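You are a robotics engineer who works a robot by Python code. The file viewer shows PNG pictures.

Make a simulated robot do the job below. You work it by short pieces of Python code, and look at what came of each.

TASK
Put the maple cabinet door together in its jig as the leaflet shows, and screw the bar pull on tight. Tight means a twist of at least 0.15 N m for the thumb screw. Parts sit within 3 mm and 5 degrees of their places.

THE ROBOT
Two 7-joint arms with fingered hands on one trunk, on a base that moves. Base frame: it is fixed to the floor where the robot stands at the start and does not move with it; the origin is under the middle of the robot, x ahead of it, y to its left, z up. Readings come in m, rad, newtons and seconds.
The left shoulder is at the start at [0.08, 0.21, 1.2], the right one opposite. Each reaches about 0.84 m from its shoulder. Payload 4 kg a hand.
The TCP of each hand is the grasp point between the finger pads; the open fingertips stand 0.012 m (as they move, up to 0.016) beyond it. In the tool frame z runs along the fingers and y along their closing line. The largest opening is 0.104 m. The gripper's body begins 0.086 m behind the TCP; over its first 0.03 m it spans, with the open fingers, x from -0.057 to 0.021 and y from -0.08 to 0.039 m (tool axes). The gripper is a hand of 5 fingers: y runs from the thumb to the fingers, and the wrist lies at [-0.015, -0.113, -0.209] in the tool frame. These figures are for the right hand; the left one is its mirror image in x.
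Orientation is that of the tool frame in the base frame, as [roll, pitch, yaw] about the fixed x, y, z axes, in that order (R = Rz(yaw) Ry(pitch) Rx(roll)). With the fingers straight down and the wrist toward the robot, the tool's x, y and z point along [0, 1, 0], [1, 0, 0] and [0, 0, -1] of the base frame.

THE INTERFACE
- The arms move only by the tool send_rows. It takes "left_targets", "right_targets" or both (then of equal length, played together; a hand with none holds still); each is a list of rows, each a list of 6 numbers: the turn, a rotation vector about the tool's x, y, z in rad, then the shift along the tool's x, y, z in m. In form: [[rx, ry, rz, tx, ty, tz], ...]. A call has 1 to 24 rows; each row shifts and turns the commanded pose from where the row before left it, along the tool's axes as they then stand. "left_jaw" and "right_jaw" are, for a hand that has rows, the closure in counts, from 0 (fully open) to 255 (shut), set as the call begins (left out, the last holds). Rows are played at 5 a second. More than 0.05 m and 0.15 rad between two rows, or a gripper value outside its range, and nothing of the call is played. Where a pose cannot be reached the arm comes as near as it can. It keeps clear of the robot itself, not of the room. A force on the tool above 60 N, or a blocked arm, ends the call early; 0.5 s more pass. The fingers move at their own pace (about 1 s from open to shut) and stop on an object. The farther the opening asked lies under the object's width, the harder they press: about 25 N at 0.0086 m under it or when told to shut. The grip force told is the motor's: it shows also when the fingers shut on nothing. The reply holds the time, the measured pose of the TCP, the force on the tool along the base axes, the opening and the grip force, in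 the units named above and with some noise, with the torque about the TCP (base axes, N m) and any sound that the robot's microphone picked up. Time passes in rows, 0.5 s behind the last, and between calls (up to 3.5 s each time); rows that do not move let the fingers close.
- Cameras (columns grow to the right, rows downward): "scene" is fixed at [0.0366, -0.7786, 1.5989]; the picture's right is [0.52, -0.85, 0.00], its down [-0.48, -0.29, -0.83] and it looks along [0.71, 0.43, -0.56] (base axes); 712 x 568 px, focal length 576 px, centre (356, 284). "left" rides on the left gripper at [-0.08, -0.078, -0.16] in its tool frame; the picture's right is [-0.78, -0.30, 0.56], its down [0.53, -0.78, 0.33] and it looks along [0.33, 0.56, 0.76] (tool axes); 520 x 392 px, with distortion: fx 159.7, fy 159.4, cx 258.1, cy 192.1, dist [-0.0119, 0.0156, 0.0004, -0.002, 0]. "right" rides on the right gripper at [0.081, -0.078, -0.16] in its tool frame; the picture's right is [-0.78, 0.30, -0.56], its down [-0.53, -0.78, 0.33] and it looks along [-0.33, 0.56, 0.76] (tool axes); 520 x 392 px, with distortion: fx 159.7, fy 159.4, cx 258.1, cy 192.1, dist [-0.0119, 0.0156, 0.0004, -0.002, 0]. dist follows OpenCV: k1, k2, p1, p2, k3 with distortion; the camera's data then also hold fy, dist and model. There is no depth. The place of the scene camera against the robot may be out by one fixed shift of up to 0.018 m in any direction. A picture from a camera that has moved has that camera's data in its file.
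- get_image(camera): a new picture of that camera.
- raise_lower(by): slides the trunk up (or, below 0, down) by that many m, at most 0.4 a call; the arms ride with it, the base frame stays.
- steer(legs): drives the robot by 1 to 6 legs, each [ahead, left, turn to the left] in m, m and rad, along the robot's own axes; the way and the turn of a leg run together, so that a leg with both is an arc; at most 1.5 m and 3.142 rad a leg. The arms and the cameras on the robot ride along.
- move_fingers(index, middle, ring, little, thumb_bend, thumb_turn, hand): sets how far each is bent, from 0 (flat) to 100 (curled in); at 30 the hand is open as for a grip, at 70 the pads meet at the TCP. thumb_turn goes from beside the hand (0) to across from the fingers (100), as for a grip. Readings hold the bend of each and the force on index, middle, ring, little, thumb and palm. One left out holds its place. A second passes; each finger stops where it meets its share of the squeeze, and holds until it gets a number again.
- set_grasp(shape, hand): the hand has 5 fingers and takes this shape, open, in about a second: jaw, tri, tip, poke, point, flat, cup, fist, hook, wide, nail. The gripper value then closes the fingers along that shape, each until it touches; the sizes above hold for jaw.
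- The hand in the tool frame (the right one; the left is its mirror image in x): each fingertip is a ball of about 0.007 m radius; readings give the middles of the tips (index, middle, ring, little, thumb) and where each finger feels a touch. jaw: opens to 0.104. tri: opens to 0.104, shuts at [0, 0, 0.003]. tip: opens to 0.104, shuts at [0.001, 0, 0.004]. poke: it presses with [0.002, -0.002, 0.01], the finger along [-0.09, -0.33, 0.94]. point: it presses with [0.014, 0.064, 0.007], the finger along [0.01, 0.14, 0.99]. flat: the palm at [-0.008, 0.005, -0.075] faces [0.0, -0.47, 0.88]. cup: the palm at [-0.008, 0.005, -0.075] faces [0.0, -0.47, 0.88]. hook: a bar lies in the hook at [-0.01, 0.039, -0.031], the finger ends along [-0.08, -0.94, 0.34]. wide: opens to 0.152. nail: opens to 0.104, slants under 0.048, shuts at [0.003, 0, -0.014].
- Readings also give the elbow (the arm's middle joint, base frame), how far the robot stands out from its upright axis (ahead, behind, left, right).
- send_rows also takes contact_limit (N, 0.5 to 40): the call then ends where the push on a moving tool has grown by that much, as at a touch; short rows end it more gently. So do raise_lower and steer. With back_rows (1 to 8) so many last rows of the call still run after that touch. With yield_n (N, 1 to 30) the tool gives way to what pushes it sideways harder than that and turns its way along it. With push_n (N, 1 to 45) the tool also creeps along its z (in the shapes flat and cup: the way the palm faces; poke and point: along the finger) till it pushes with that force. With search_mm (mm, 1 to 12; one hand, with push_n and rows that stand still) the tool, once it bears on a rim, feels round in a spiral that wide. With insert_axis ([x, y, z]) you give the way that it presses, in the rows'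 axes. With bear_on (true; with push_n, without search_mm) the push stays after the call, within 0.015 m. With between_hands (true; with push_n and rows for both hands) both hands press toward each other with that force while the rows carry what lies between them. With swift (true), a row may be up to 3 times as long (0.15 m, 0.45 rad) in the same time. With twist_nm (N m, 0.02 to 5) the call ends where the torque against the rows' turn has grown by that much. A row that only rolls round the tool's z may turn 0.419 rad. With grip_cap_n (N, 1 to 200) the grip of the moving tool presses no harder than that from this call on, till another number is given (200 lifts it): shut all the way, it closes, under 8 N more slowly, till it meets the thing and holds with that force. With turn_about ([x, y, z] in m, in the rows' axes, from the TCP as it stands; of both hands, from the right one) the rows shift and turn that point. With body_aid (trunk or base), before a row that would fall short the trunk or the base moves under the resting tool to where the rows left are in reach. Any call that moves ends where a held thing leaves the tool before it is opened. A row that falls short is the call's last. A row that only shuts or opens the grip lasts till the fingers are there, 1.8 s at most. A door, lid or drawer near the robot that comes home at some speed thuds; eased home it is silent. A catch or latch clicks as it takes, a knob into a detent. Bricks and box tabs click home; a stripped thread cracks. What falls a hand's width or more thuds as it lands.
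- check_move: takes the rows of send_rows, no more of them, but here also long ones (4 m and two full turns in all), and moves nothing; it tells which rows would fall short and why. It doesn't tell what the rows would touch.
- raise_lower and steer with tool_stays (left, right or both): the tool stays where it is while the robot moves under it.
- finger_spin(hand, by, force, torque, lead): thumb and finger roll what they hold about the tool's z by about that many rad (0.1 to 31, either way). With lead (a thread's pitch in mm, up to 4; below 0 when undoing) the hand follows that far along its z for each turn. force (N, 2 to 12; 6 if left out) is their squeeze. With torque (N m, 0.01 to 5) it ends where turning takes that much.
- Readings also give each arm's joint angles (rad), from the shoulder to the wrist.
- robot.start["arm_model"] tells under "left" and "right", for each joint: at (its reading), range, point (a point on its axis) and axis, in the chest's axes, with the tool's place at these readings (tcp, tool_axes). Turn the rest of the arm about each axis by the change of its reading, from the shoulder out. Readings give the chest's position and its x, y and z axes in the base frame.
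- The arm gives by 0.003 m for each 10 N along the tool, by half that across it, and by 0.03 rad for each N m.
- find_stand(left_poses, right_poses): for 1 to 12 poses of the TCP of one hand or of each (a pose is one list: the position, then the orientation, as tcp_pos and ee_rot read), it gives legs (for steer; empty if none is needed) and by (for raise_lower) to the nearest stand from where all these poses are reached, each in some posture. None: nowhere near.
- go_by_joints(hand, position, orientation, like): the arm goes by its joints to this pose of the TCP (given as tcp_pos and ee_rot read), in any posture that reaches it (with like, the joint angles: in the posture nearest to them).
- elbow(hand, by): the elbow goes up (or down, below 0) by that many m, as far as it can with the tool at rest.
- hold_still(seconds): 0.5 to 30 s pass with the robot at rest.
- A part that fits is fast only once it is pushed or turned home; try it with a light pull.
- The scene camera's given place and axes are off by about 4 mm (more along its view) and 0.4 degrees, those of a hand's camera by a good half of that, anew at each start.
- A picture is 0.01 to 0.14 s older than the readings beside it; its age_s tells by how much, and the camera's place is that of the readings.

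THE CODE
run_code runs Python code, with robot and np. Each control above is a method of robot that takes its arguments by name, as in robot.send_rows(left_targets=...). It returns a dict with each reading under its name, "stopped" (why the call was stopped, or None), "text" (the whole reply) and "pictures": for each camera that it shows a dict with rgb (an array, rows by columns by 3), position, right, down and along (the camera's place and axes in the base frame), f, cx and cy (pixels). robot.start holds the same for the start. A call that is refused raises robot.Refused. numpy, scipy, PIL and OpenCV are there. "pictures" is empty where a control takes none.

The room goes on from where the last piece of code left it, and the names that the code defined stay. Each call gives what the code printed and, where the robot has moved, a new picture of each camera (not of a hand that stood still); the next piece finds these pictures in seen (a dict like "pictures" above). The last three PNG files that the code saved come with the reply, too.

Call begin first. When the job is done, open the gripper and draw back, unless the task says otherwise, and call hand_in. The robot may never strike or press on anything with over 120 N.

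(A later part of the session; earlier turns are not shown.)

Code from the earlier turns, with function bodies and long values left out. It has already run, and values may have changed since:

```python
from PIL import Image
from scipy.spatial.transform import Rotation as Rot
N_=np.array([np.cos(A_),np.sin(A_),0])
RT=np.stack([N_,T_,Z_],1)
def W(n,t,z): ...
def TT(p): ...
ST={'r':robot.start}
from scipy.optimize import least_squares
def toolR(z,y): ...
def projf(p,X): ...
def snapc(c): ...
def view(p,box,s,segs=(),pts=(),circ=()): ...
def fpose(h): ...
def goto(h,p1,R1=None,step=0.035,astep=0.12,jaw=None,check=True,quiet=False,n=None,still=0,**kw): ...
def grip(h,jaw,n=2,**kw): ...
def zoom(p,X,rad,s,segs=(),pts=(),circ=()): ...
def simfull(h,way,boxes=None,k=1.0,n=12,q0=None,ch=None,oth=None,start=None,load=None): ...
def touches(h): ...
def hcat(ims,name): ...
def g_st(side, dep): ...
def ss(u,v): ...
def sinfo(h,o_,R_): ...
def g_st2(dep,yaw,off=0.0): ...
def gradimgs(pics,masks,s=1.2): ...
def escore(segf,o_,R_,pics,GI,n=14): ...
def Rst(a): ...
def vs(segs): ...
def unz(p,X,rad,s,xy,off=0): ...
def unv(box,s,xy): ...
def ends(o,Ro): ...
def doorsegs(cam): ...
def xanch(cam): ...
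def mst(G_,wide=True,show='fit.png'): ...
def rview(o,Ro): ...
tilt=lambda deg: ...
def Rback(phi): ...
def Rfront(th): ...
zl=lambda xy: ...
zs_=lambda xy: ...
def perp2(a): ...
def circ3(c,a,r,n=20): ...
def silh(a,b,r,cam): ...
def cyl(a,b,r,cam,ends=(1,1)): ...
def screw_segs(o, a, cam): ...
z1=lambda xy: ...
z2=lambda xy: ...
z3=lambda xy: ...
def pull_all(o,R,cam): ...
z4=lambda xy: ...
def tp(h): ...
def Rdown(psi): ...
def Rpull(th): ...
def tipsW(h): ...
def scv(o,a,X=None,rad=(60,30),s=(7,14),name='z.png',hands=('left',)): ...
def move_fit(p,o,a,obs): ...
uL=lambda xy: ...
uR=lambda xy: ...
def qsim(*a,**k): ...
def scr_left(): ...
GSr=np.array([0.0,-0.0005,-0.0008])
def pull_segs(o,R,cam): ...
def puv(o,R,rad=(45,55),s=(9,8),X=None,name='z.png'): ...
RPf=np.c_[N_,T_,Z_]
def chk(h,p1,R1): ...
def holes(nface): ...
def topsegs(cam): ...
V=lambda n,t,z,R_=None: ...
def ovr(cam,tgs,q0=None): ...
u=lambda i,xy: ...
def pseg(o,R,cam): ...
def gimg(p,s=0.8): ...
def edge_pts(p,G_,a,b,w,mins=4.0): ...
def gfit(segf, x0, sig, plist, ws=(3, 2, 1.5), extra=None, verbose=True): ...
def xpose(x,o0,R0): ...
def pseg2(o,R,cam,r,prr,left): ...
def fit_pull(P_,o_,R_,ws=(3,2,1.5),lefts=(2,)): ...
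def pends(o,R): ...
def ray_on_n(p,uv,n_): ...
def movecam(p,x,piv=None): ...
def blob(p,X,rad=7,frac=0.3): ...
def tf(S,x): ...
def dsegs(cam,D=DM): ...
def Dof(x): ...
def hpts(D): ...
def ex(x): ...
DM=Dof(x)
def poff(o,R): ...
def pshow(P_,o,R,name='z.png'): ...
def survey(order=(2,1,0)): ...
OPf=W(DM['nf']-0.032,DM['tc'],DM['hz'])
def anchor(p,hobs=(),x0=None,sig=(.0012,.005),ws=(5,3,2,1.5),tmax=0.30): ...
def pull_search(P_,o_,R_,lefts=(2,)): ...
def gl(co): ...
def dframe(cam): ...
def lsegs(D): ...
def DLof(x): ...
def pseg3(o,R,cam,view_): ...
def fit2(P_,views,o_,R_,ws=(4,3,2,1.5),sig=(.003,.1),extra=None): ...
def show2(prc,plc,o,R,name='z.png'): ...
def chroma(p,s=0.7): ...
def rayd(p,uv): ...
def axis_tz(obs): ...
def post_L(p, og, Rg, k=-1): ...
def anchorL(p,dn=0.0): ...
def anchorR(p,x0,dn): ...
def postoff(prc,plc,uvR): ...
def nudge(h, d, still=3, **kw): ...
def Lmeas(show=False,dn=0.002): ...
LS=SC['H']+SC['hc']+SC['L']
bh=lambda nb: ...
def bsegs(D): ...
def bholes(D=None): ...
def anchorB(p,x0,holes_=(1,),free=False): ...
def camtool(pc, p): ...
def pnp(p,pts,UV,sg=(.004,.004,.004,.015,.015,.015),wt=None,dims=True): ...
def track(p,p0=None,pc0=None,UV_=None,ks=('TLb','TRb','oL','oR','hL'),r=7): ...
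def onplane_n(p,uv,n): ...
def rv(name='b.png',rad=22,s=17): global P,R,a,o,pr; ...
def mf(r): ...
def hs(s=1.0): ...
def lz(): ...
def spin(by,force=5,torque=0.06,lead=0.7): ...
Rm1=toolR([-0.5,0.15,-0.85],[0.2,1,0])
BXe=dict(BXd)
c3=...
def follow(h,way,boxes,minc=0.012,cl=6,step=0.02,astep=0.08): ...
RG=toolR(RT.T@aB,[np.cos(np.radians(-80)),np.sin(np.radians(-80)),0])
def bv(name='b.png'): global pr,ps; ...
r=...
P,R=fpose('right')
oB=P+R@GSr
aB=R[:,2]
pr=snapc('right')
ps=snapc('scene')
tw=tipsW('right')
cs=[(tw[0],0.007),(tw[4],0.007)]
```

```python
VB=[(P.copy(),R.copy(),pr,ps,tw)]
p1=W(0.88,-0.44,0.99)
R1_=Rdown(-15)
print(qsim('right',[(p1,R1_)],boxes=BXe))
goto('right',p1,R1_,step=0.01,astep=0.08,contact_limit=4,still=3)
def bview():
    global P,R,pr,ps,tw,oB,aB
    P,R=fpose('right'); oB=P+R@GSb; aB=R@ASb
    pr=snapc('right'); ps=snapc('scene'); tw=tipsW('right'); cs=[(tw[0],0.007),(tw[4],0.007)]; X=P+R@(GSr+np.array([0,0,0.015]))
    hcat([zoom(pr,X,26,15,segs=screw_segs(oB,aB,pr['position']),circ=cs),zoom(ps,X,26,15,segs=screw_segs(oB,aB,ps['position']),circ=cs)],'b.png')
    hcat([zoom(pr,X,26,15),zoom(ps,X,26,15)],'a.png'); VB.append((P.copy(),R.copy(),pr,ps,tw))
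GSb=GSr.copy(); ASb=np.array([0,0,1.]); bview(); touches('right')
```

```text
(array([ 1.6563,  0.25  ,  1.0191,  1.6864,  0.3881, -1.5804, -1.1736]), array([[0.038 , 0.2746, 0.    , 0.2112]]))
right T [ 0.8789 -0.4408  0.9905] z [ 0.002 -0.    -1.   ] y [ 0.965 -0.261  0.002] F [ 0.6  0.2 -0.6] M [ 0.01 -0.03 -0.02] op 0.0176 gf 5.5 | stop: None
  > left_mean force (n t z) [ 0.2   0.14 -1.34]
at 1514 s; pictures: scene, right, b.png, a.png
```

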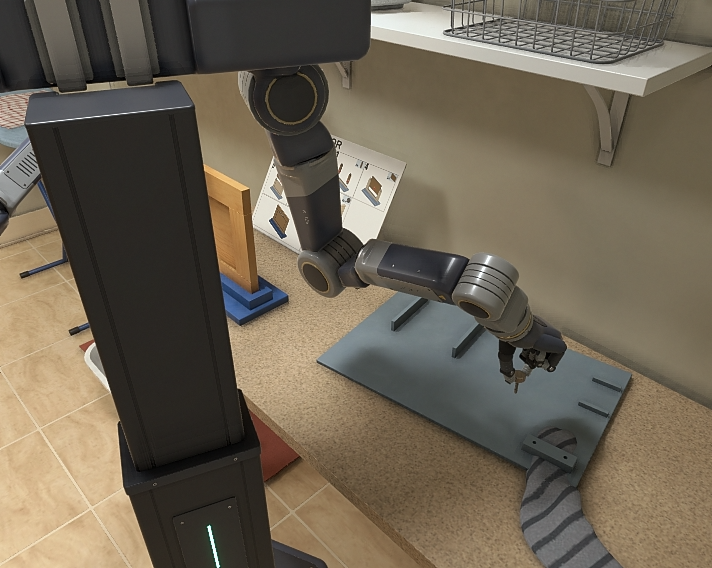

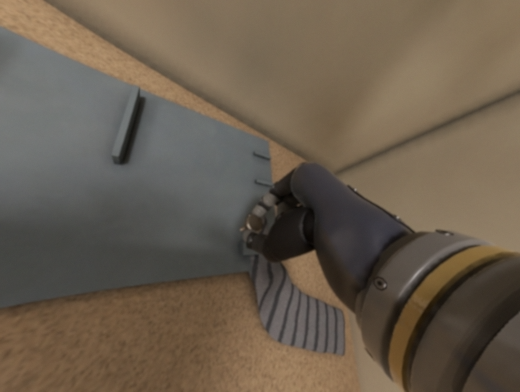

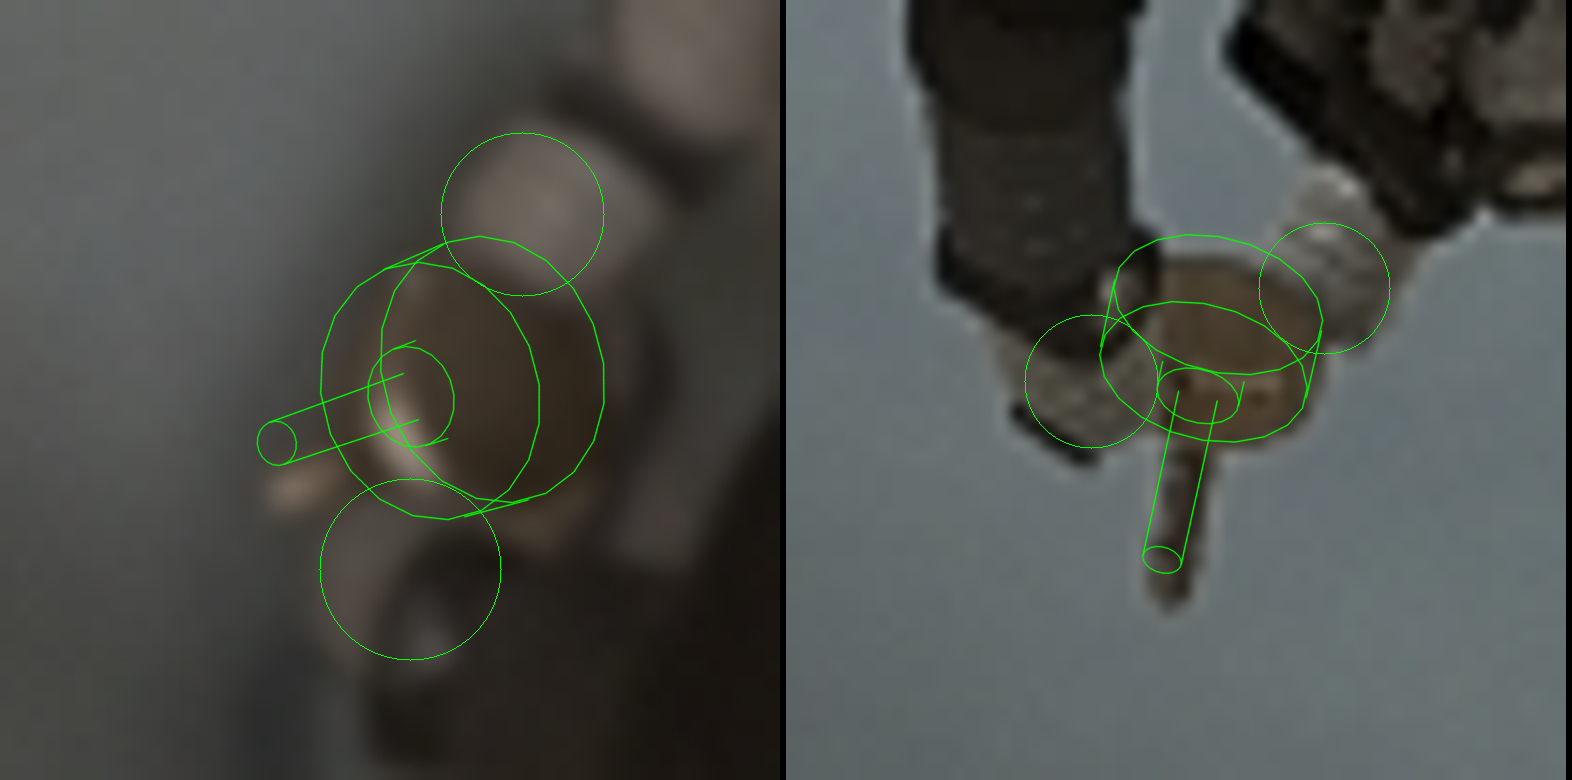

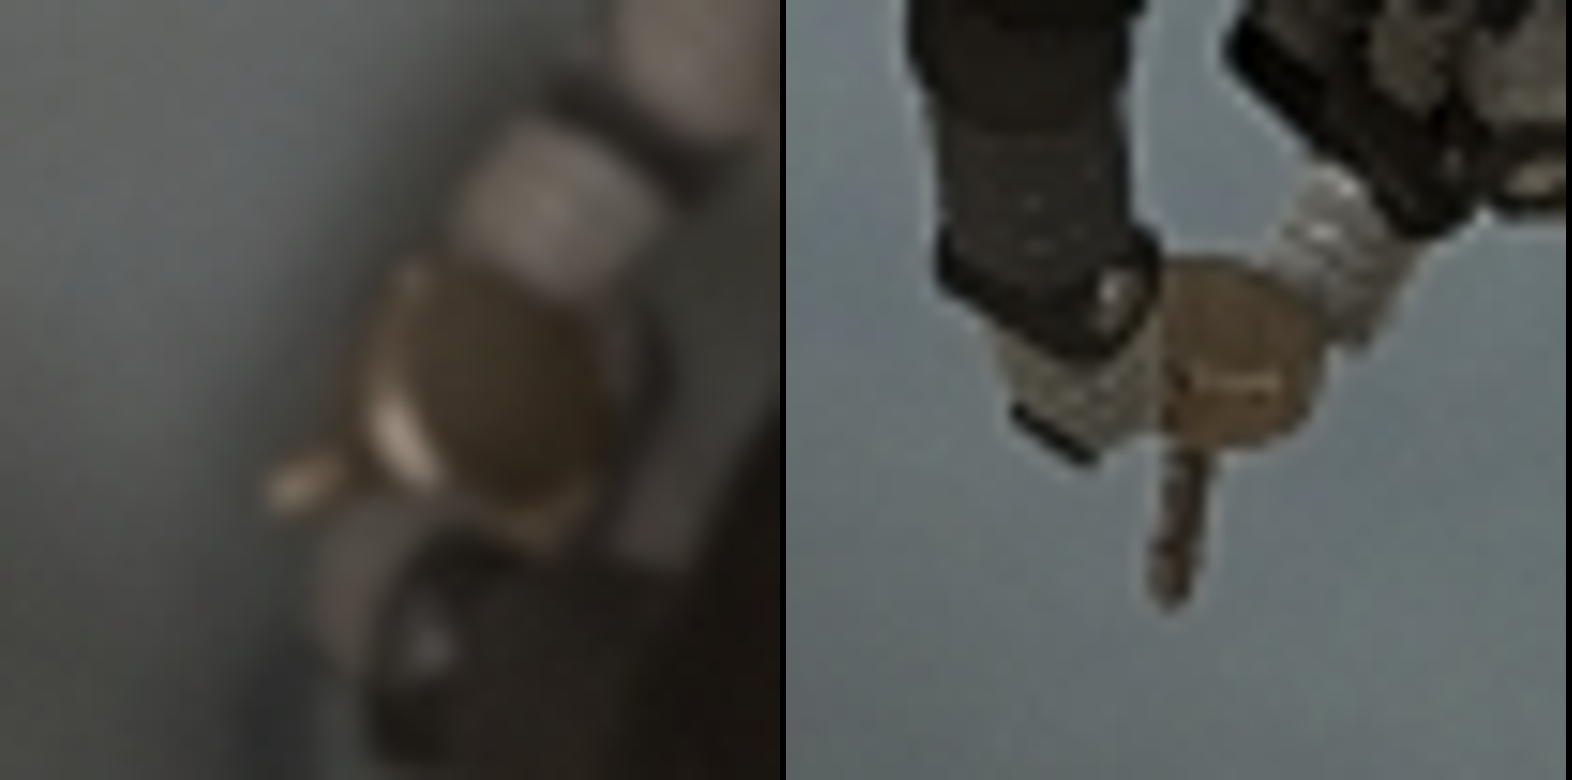

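```python
mB=[{'r':((497,390),(298,485)),'s':((407,314),(365,603))},{'r':((500,395),(290,492)),'s':((429,318),(384,593))}]
def fitB(VB,mB):
    def res(x):
        g=x[:3]; a_=np.array([x[3],x[4],1.]); a_/=np.linalg.norm(a_); r=[]
        for i,((P,R,pr,ps,tw),m) in enumerate(zip(VB,mB)):
            X=P+R@(GSr+np.array([0,0,0.015]))
            for key,p in(('r',pr),('s',ps)):
                if key not in m: continue
                off=x[5+2*i:7+2*i] if key=='s' else 0
                for k,Y in enumerate((g,g+a_*(LS-0.0005))):
                    if m[key][k] is None: continue
                    r+=list((projf(p,P+R@Y)[0]+off-np.array(unz(p,X,26,15,m[key][k])))/(0.5 if k==0 else 0.35))
        return np.r_[r,x[5:]/0.6]
    s=least_squares(res,np.r_[GSr,0,0,np.zeros(2*len(mB))],x_scale=[.001]*3+[.03]*2+[.5]*(2*len(mB)))
    print(np.round(s.fun,1)); sd=np.sqrt(np.diag(np.linalg.inv(s.jac.T@s.jac)))
    a_=np.array([s.x[3],s.x[4],1.]); a_/=np.linalg.norm(a_)
    print('head',np.round(s.x[:3]*1000,1),'tilt deg',np.round(np.degrees(s.x[3:5]),1),'sd',np.round(sd[:3]*1000,1),np.round(np.degrees(sd[3:5]),1),'tip',np.round((s.x[:3]+a_*LS)*1000,1),'off',np.round(s.x[5:],1))
    return s.x[:3],a_
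GSb,ASb=fitB(VB,mB)
print(ST.keys() if hasattr(ST,'keys') else ST)
```

```text
[ 0.2  0.6  0.6  0.6  0.   1.1 -0.9 -1.  -1.3 -0.6  0.5 -1.5  0.2  0.8 -0.3 -0.2  1.4  0.4  0.2 -0.6]
head [-1.3 -1.5  1.2] tilt deg [-3.6 -1.7] sd [0.5 0.5 0.7] [0.8 0.7] tip [-3.6 -2.6 37.9] off [ 0.9  0.2  0.1 -0.3]
dict_keys(['r', 'pics'])
at 1514 s; pictures: none, as the robot has not moved
```

```python
def align(R0,a_t,want):
    # turn R0 the least so that tool vector a_t points along want (base)
    v=R0@a_t; ax=np.cross(v,want); s_=np.linalg.norm(ax)
    return Rot.from_rotvec(ax/s_*np.arctan2(s_,v@want)).as_matrix()@R0 if s_>1e-9 else R0
RBb=align(Rback(42),ASb,-N_)
TIPb=GSb+ASb*LS
back=[(W(0.92,-0.3,1.02),Rdown(-20)),c3[4],c3[3],c3[2],c3[1],(W(0.90,0.28,1.13),Rm1),(W(0.875,0.32,1.13),toolR([-0.85,0.1,-0.5],[0.1,0.9,-0.3])),(W(0.805,0.348,1.118)-RBb@TIPb,RBb)]
out=simfull('right',back,boxes=BXe)
follow('right',back[:4],BXe,step=0.02,astep=0.08); touches('right')
```

```text
sim [ 1.27 -0.31  0.68  2.13  0.4  -1.26 -0.31] clear (0.076, 'screws') other 0.265 err 0.0000 jm 0.29
  sim [ 1.12 -0.39  0.23  2.26  0.03 -1.23  0.1 ] clear (0.114, 'batt') other 0.259 err 0.0000 jm 0.31
  sim [ 0.88 -0.29  0.03  2.28  0.1  -1.35 -0.13] clear (0.062, 'leaf7') other 0.252 err 0.0000 jm 0.27
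  sim [ 0.82 -0.03  0.    2.12  0.56 -1.55 -0.38] clear (0.057, 'leaf7') other 0.201 err 0.0000 jm 0.29
  sim [ 0.71  0.41 -0.06  1.67  0.88 -1.76 -0.3 ] clear (0.058, 'wshelf') other 0.105 err 0.0000 jm 0.25
  sim [ 0.57  0.57 -0.11  1.49  0.84 -1.62 -0.19] clear (0.043, 'wshelf') other 0.095 err 0.0001 jm 0.26
  sim [ 0.47  0.7  -0.03  1.11  1.02 -1.65  0.1 ] clear (0.045, 'headA') other 0.057 err 0.0001 jm 0.35
  sim [ 0.39  0.85  0.04  0.61  1.12 -1.73  0.46] clear (0.024, 'leaf13') other 0.029 err 0.0002 jm 0.28
right T [ 0.9196 -0.2999  1.0195] z [-0.001 -0.002 -1.   ] y [ 0.941 -0.339 -0.001] F [0.7 0.6 0.4] M [ 0.   -0.01 -0.01] op 0.0187 gf 5.8 | stop: None
    q [ 1.25 -0.32  0.7   2.13  0.41 -1.26 -0.32] clear (0.115, 'batt') Lff  Lp [0.7371 0.3112 1.1219] ch 1.4
right T [ 0.9494 -0.1694  1.0299] z [-0.003  0.001 -1.   ] y [ 0.978 -0.21  -0.003] F [ 0.6 -0.4 -0.1] M [-0.02 -0.01  0.03] op 0.0187 gf 5.7 | stop: None
    q [ 1.1  -0.4   0.26  2.26  0.04 -1.23  0.11] clear (0.125, 'batt') Lff  Lp [0.7371 0.3114 1.1219] ch 1.4
right T [ 0.9393 -0.0203  1.0487] z [-0.001 -0.001 -1.   ] y [ 0.905  0.425 -0.002] F [ 0.   0.  -0.8] M [-0.01  0.01 -0.01] op 0.0183 gf 6.0 | stop: None
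    q [ 0.86 -0.31  0.05  2.29  0.11 -1.34 -0.14] clear (0.065, 'leaf7') Lff  Lp [0.7371 0.3114 1.1219] ch 1.4
right T [0.915  0.0997 1.0797] z [-0.147  0.203 -0.968] y [0.559 0.824 0.088] F [-0.5  0.9  0.4] M [-0.02 -0.01  0.  ] op 0.0195 gf 6.1 | stop: None
    q [ 0.79 -0.04  0.04  2.14  0.56 -1.55 -0.38] clear (0.089, 'leaf9') Lff  Lp [0.7374 0.3113 1.1219] ch 1.401
at 1538 s; pictures: scene, right
```

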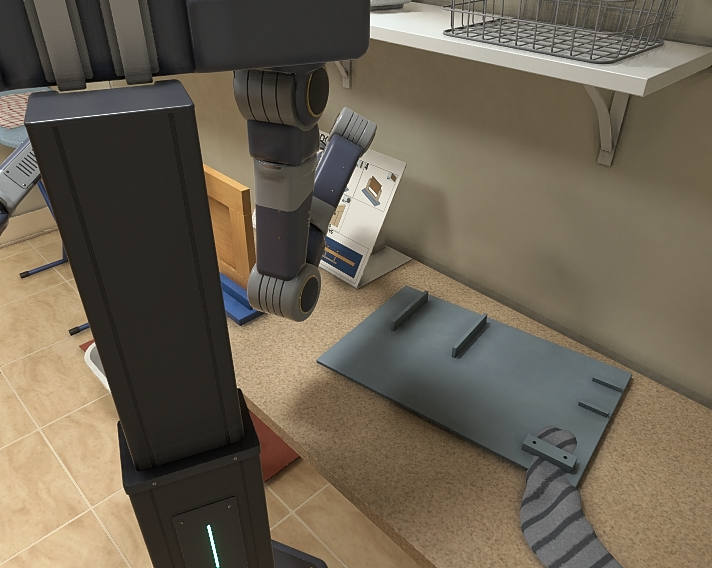

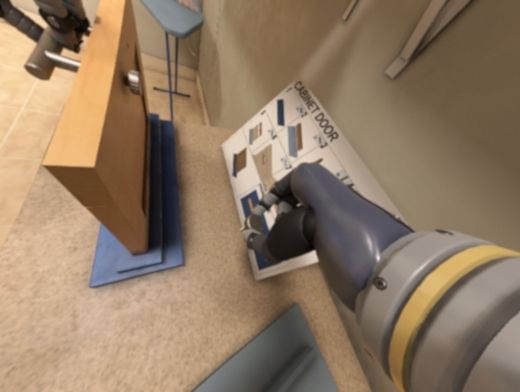

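```python
pr=snapc('right'); P,R=fpose('right'); oA=W(DM['nb']+0.0024+0.013,DM['tc']-DM['s'],DM['hz'])
hcat([view(pr,(20,20,170,120),10)],'a.png')
X=P+R@(GSr+np.array([0,0,0.015]))
hcat([zoom(pr,X,26,15),zoom(pr,X,26,15,segs=screw_segs(P+R@GSb,R@ASb,pr['position']))],'b.png')
hcat([view(pr,(20,20,170,120),10,segs=screw_segs(oA,-N_,pr['position'])+dframe(pr['position'])[:4])],'c.png')
r=hs(0.5); print(r['right_touch'],r['right_fingertips'])
```

```text
Traceback (most recent call last):
  File "code350", line 5, in <module>
    hcat([view(pr,(20,20,170,120),10,segs=screw_segs(oA,-N_,pr['position'])+dframe(pr['position'])[:4])],'c.png')
                                                                            ~~~~~~^^^^^^^^^^^^^^^^
  File "code311", line 2, in dframe
    return [(W(0.7667,0.1311,0.885),W(0.7667,0.1311,1.1418)),(W(0.7867,0.1311,0.885),W(0.7867,0.1311,1.1418)),(W(0.7667,0.1311,0.9325),W(0.7867,0.1311,0.9325)),(W(0.7667,0.1311,1.1418),W(0.7667,0.4911,1.1418))]+[(s[0],s[1]) for s in anchors(cam) if s is not None]
                                                                                                                                                                                                                                         ~~~~~~~^^^^^
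  File "code95", line 3, in anchors
    A=leafm(xl,0)
IndexError: index 6 is out of bounds for axis 0 with size 6
at 1538 s; pictures: a.png, b.png
```

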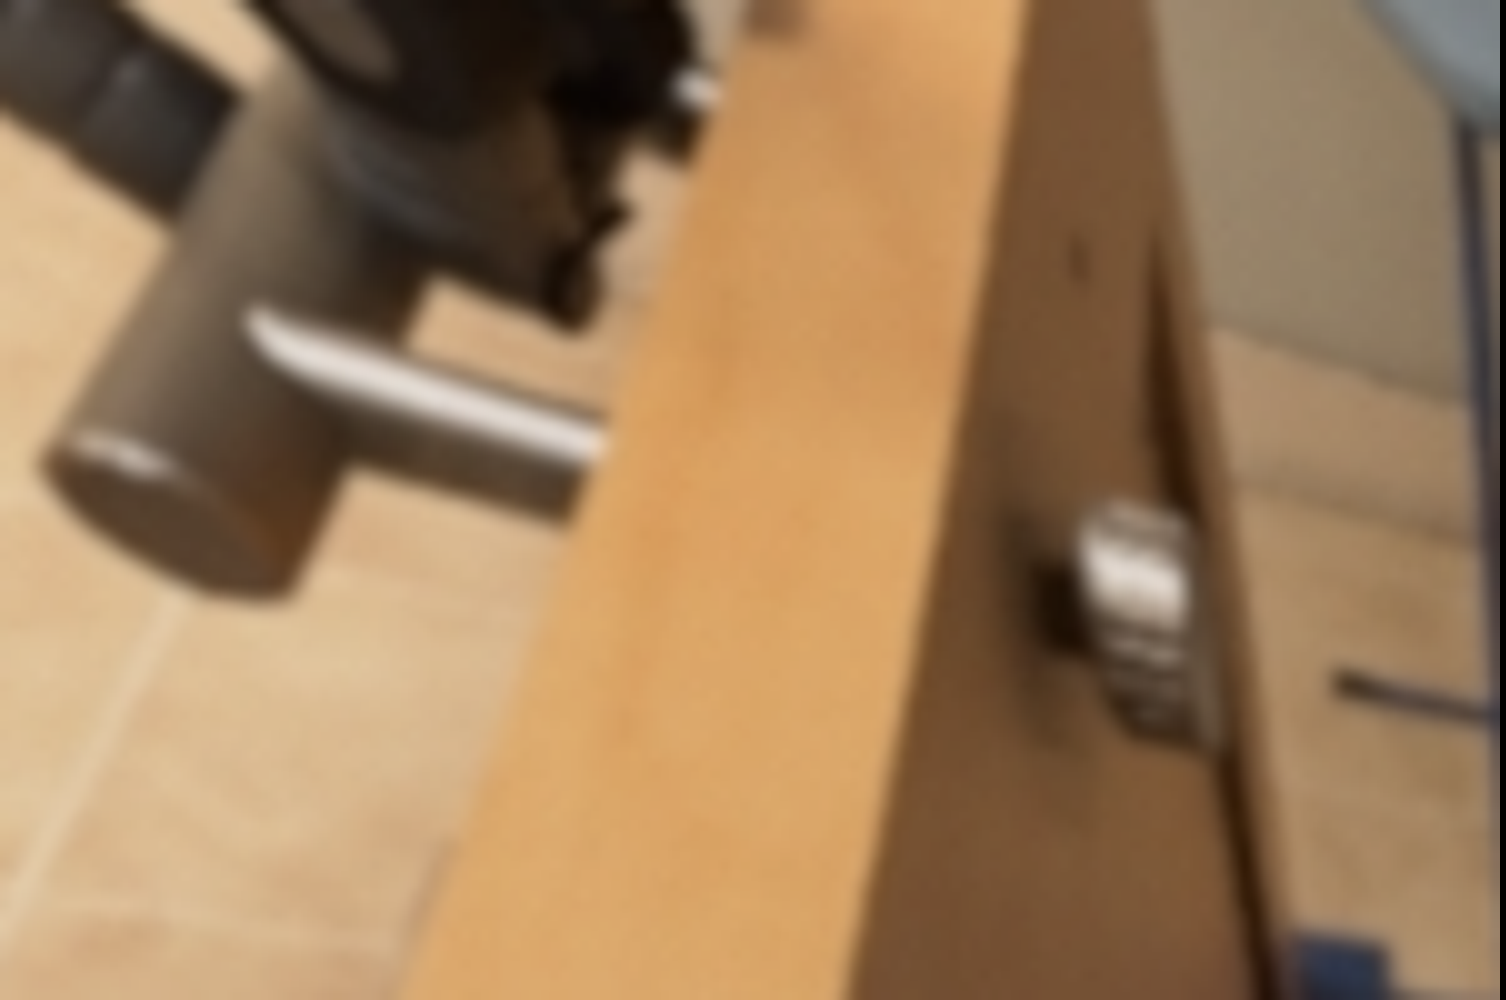

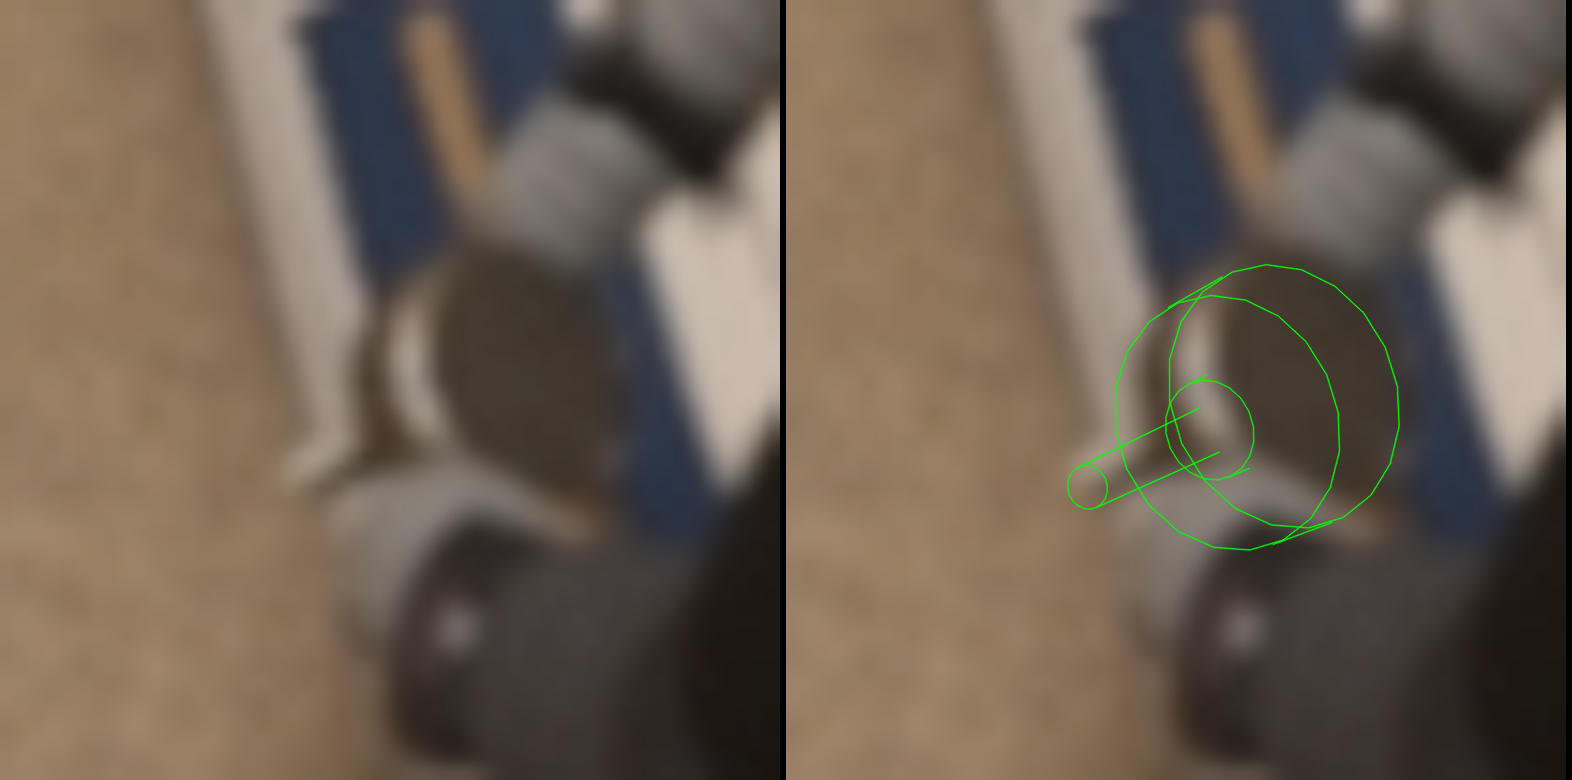

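```python
def tipclear(way,boxes):
    p0,R0_=fpose('right'); out=[]
    for p1,R1 in way:
        sl=[ (p0*(1-f)+p1*f, (Rot.from_rotvec(Rot.from_matrix(R1@R0_.T).as_rotvec()*f).as_matrix()@R0_)) for f in np.linspace(0,1,8)]
        out.append(np.round(min(TT(p+R@TIPb)[0] for p,R in sl),3)); p0,R0_=p1,R1
    return out
print(tipclear(back[4:],BXe))
follow('right',back[4:7],BXe,step=0.015,astep=0.07,cl=4)
```

```text
[np.float64(0.883), np.float64(0.883), np.float64(0.843), np.float64(0.805)]
right T [0.8995 0.1991 1.115 ] z [-0.506  0.149 -0.85 ] y [0.223 0.974 0.039] F [ 0.1 -0.7  0. ] M [0.02 0.01 0.03] op 0.0176 gf 5.8 | stop: None
    q [ 0.68  0.39 -0.02  1.69  0.87 -1.78 -0.3 ] clear (0.057, 'wshelf') Lff  Lp [0.7375 0.3125 1.1217] ch 1.401
right T [0.8994 0.2821 1.1308] z [-0.499  0.151 -0.853] y [0.216 0.975 0.046] F [-0.3  0.7 -1.2] M [-0.02  0.01  0.03] op 0.0176 gf 5.5 | stop: None
    q [ 0.56  0.56 -0.11  1.51  0.84 -1.62 -0.19] clear (0.041, 'wshelf') Lff  Lp [0.7373 0.3126 1.1219] ch 1.401
right T [0.8767 0.3201 1.1316] z [-0.858  0.101 -0.503] y [ 0.247  0.941 -0.232] F [ 0.1  0.3 -1.2] M [-0.03  0.05 -0.02] op 0.0177 gf 5.9 | stop: None
    q [ 0.47  0.69 -0.01  1.14  1.01 -1.67  0.1 ] clear (0.043, 'headA') Lff  Lp [0.7373 0.3126 1.1218] ch 1.401
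at 1549 s; pictures: scene, right
```

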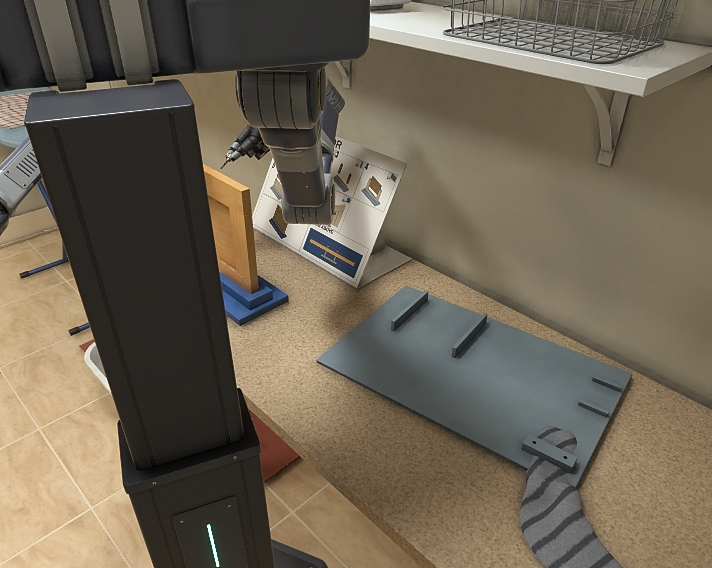

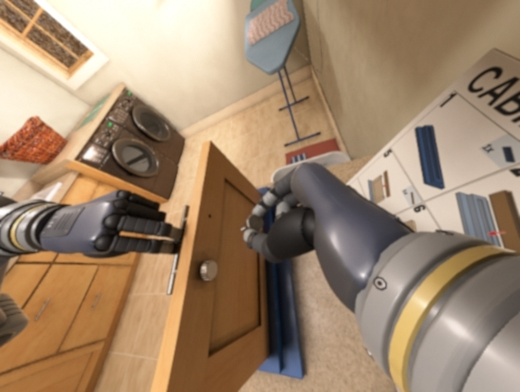

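```python
pr=snapc('right'); ps=snapc('scene'); P,R=fpose('right')
dl=0.0026
def dseg(dl=0.0026):
    nf,nb_=DM['nf']+dl,DM['nb']+dl; zt=DM['zt']; t0,t1=0.131,0.4912
    S=[(W(nb_,a_,zt),W(nb_,b_,zt)) for a_,b_ in((0.18,0.25),(0.25,0.32),(0.32,0.40),(0.40,t1-.004))]
    S+=[(W(nf,a_,zt),W(nf,b_,zt)) for a_,b_ in((0.18,0.25),(0.25,0.29),(0.35,0.40),(0.40,t1-.004))]
    S+=[(W(nb_,t1,zt-.004),W(nb_,t1,zt-.09))]
    S+=[(W(nb_,a_,1.0898),W(nb_,b_,1.0898)) for a_,b_ in((0.19,0.27),(0.27,0.35),(0.35,0.43))]
    return S
hL=W(DM['nb']+dl,DM['tc']+DM['s'],DM['hz'])
uL=blob(pr,hL,rad=5)[0]; print(uL-projf(pr,hL)[0])
e=lambda y:(projf(pr,tf([(hL,hL)],y)[0][0])[0]-uL)/0.15
x,sd=gfit(lambda x,i,c: tf(dseg()[:9],x),np.zeros(6),[.003,.003,.003,.008,.008,.008],[pr],ws=(4,3,2,1.5),extra=e); print(np.round(x*1000,1),np.round(sd*1000,1))
prc=movecam(pr,x)
oA=W(DM['nb']+dl+0.0133,DM['tc']-DM['s'],DM['hz'])
print(TT(OPf),RT.T@RPf)
segs=dseg()+pull_all(OPf+N_*(dl-(TT(OPf)[0]*0)),RPf,prc['position'])+screw_segs(oA,-N_,prc['position'])
hcat([view(prc,(150,190,235,305),9),view(prc,(150,190,235,305),9,segs=segs)],'a.png')
X=P+R@(GSr+np.array([0,0,0.015]))
hcat([zoom(pr,X,26,15,segs=screw_segs(P+R@GSb,R@ASb,pr['position'])),zoom(ps,X,26,15,segs=screw_segs(P+R@GSb,R@ASb,ps['position']))],'b.png')
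hcat([zoom(pr,X,26,15),zoom(ps,X,26,15)],'c.png')
```

```text
[1.861 1.307]
  n [159] med [0.09]
[ 3.5 -2.7  0.1 -9.4 24.7  9.5] [1.3 0.6 1.  5.1 7.4 5.6]
[0.7347 0.3111 1.1186] [[ 1. -0.  0.]
 [-0.  1.  0.]
 [ 0.  0.  1.]]
at 1549 s; pictures: a.png, b.png, c.png
```

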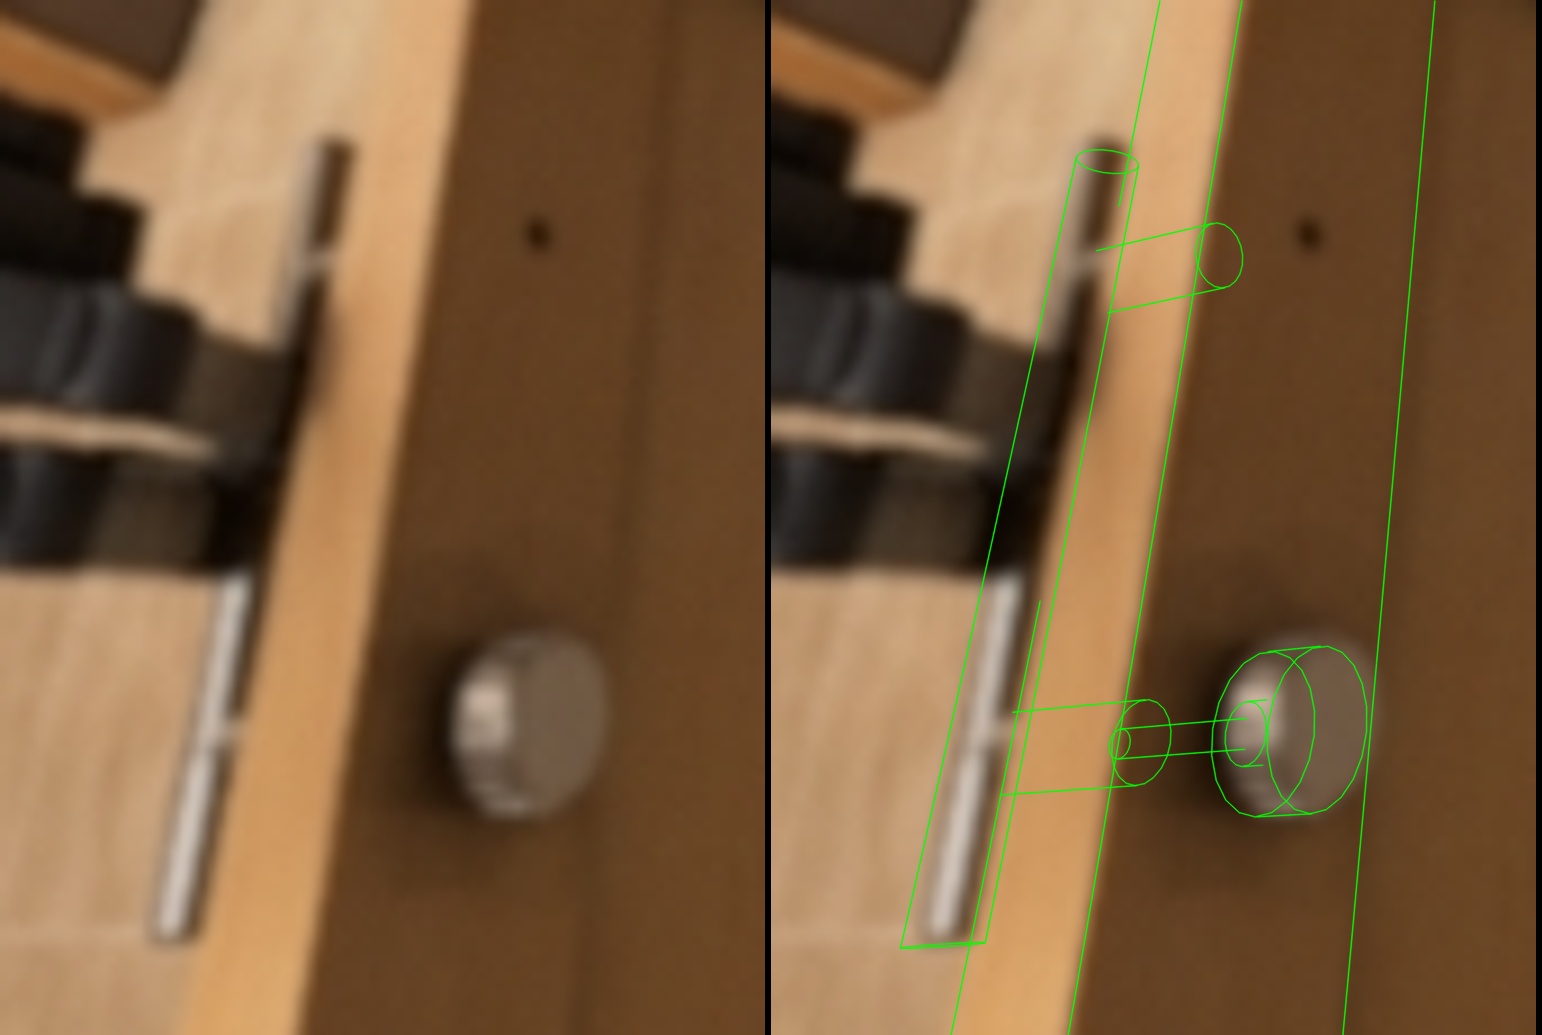

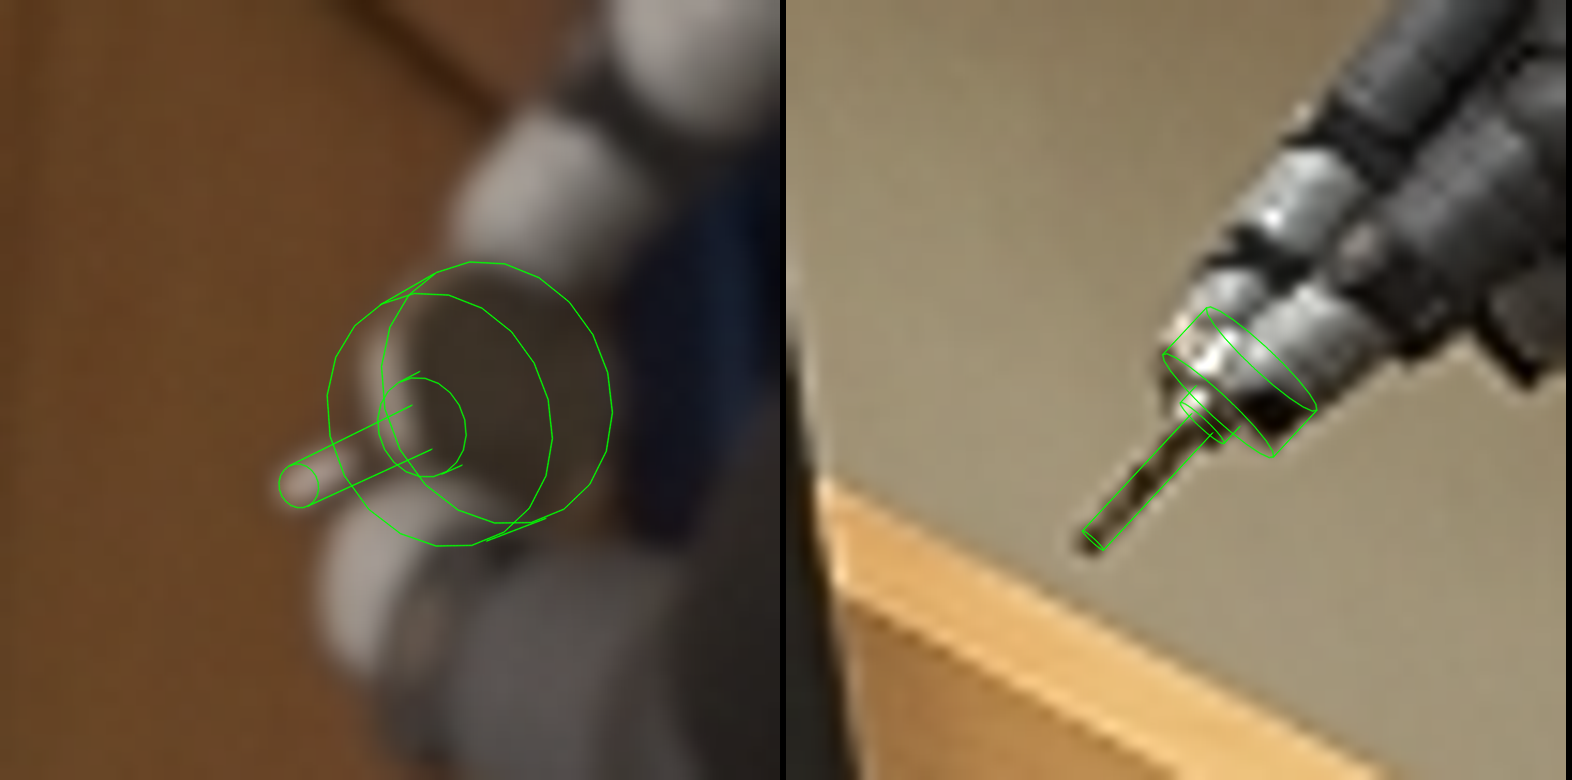

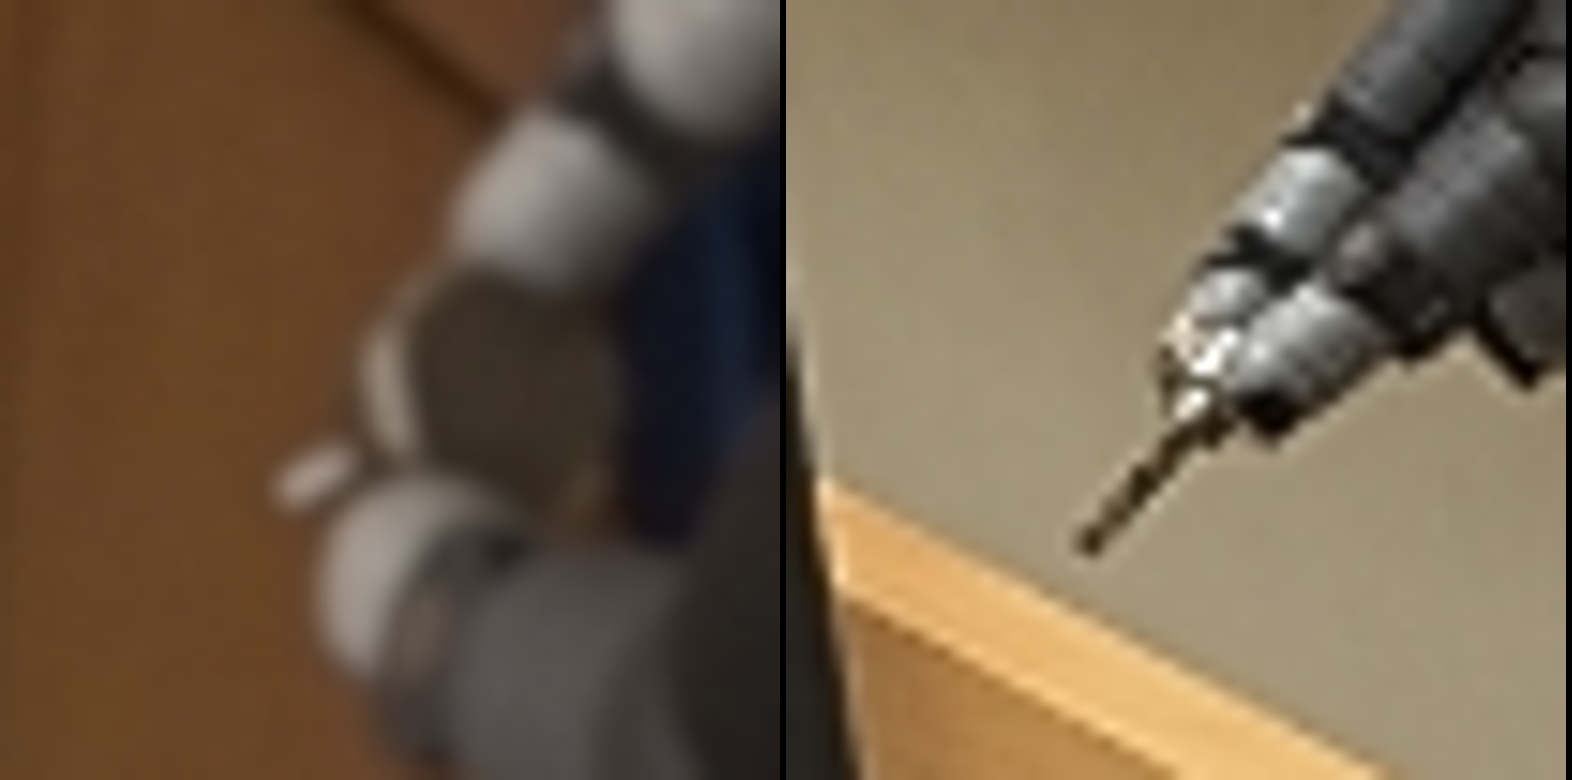

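```python
follow('right',back[7:],BXe,step=0.008,astep=0.06,cl=3,minc=0.008)
r=hs(0.5); print(r['right_touch'])
pr=snapc('right'); ps=snapc('scene'); P,R=fpose('right')
X=P+R@(GSr+np.array([0,0,0.03]))
hcat([zoom(pr,X,20,19),zoom(pr,X,20,19,segs=screw_segs(P+R@GSb,R@ASb,pr['position'])+bh(DM['nb']+dl))],'b.png')
Image.fromarray(pr['rgb']).resize((1560,1176),Image.BICUBIC).save('a.png')
print(TT(P+R@TIPb),RT.T@R@ASb)
```

```text
right T [0.8415 0.3498 1.1183] z [-0.998  0.061  0.029] y [ 0.026  0.739 -0.673] F [-0.2  0.   0.3] M [-0.01  0.01  0.01] op 0.0177 gf 6.5 | stop: None
    q [ 0.38  0.83  0.07  0.66  1.11 -1.74  0.48] clear (0.028, 'leaf13') Lff  Lp [0.7372 0.3126 1.1218] ch 1.401
   hold: L [-0.33 -0.   -1.13] R [0.11 0.05 0.05] Rn 0.8418 ff 5.2 5.0 Lff [6.0, 5.3, 11.9]
[[0.0006, 0.0111, 0.0035], None, None, None, [-0.0005, -0.0109, 0.0028]]
[0.8042 0.3482 1.1187] [-1.     -0.0003  0.0016]
at 1552 s; pictures: scene, right, b.png, a.png
```

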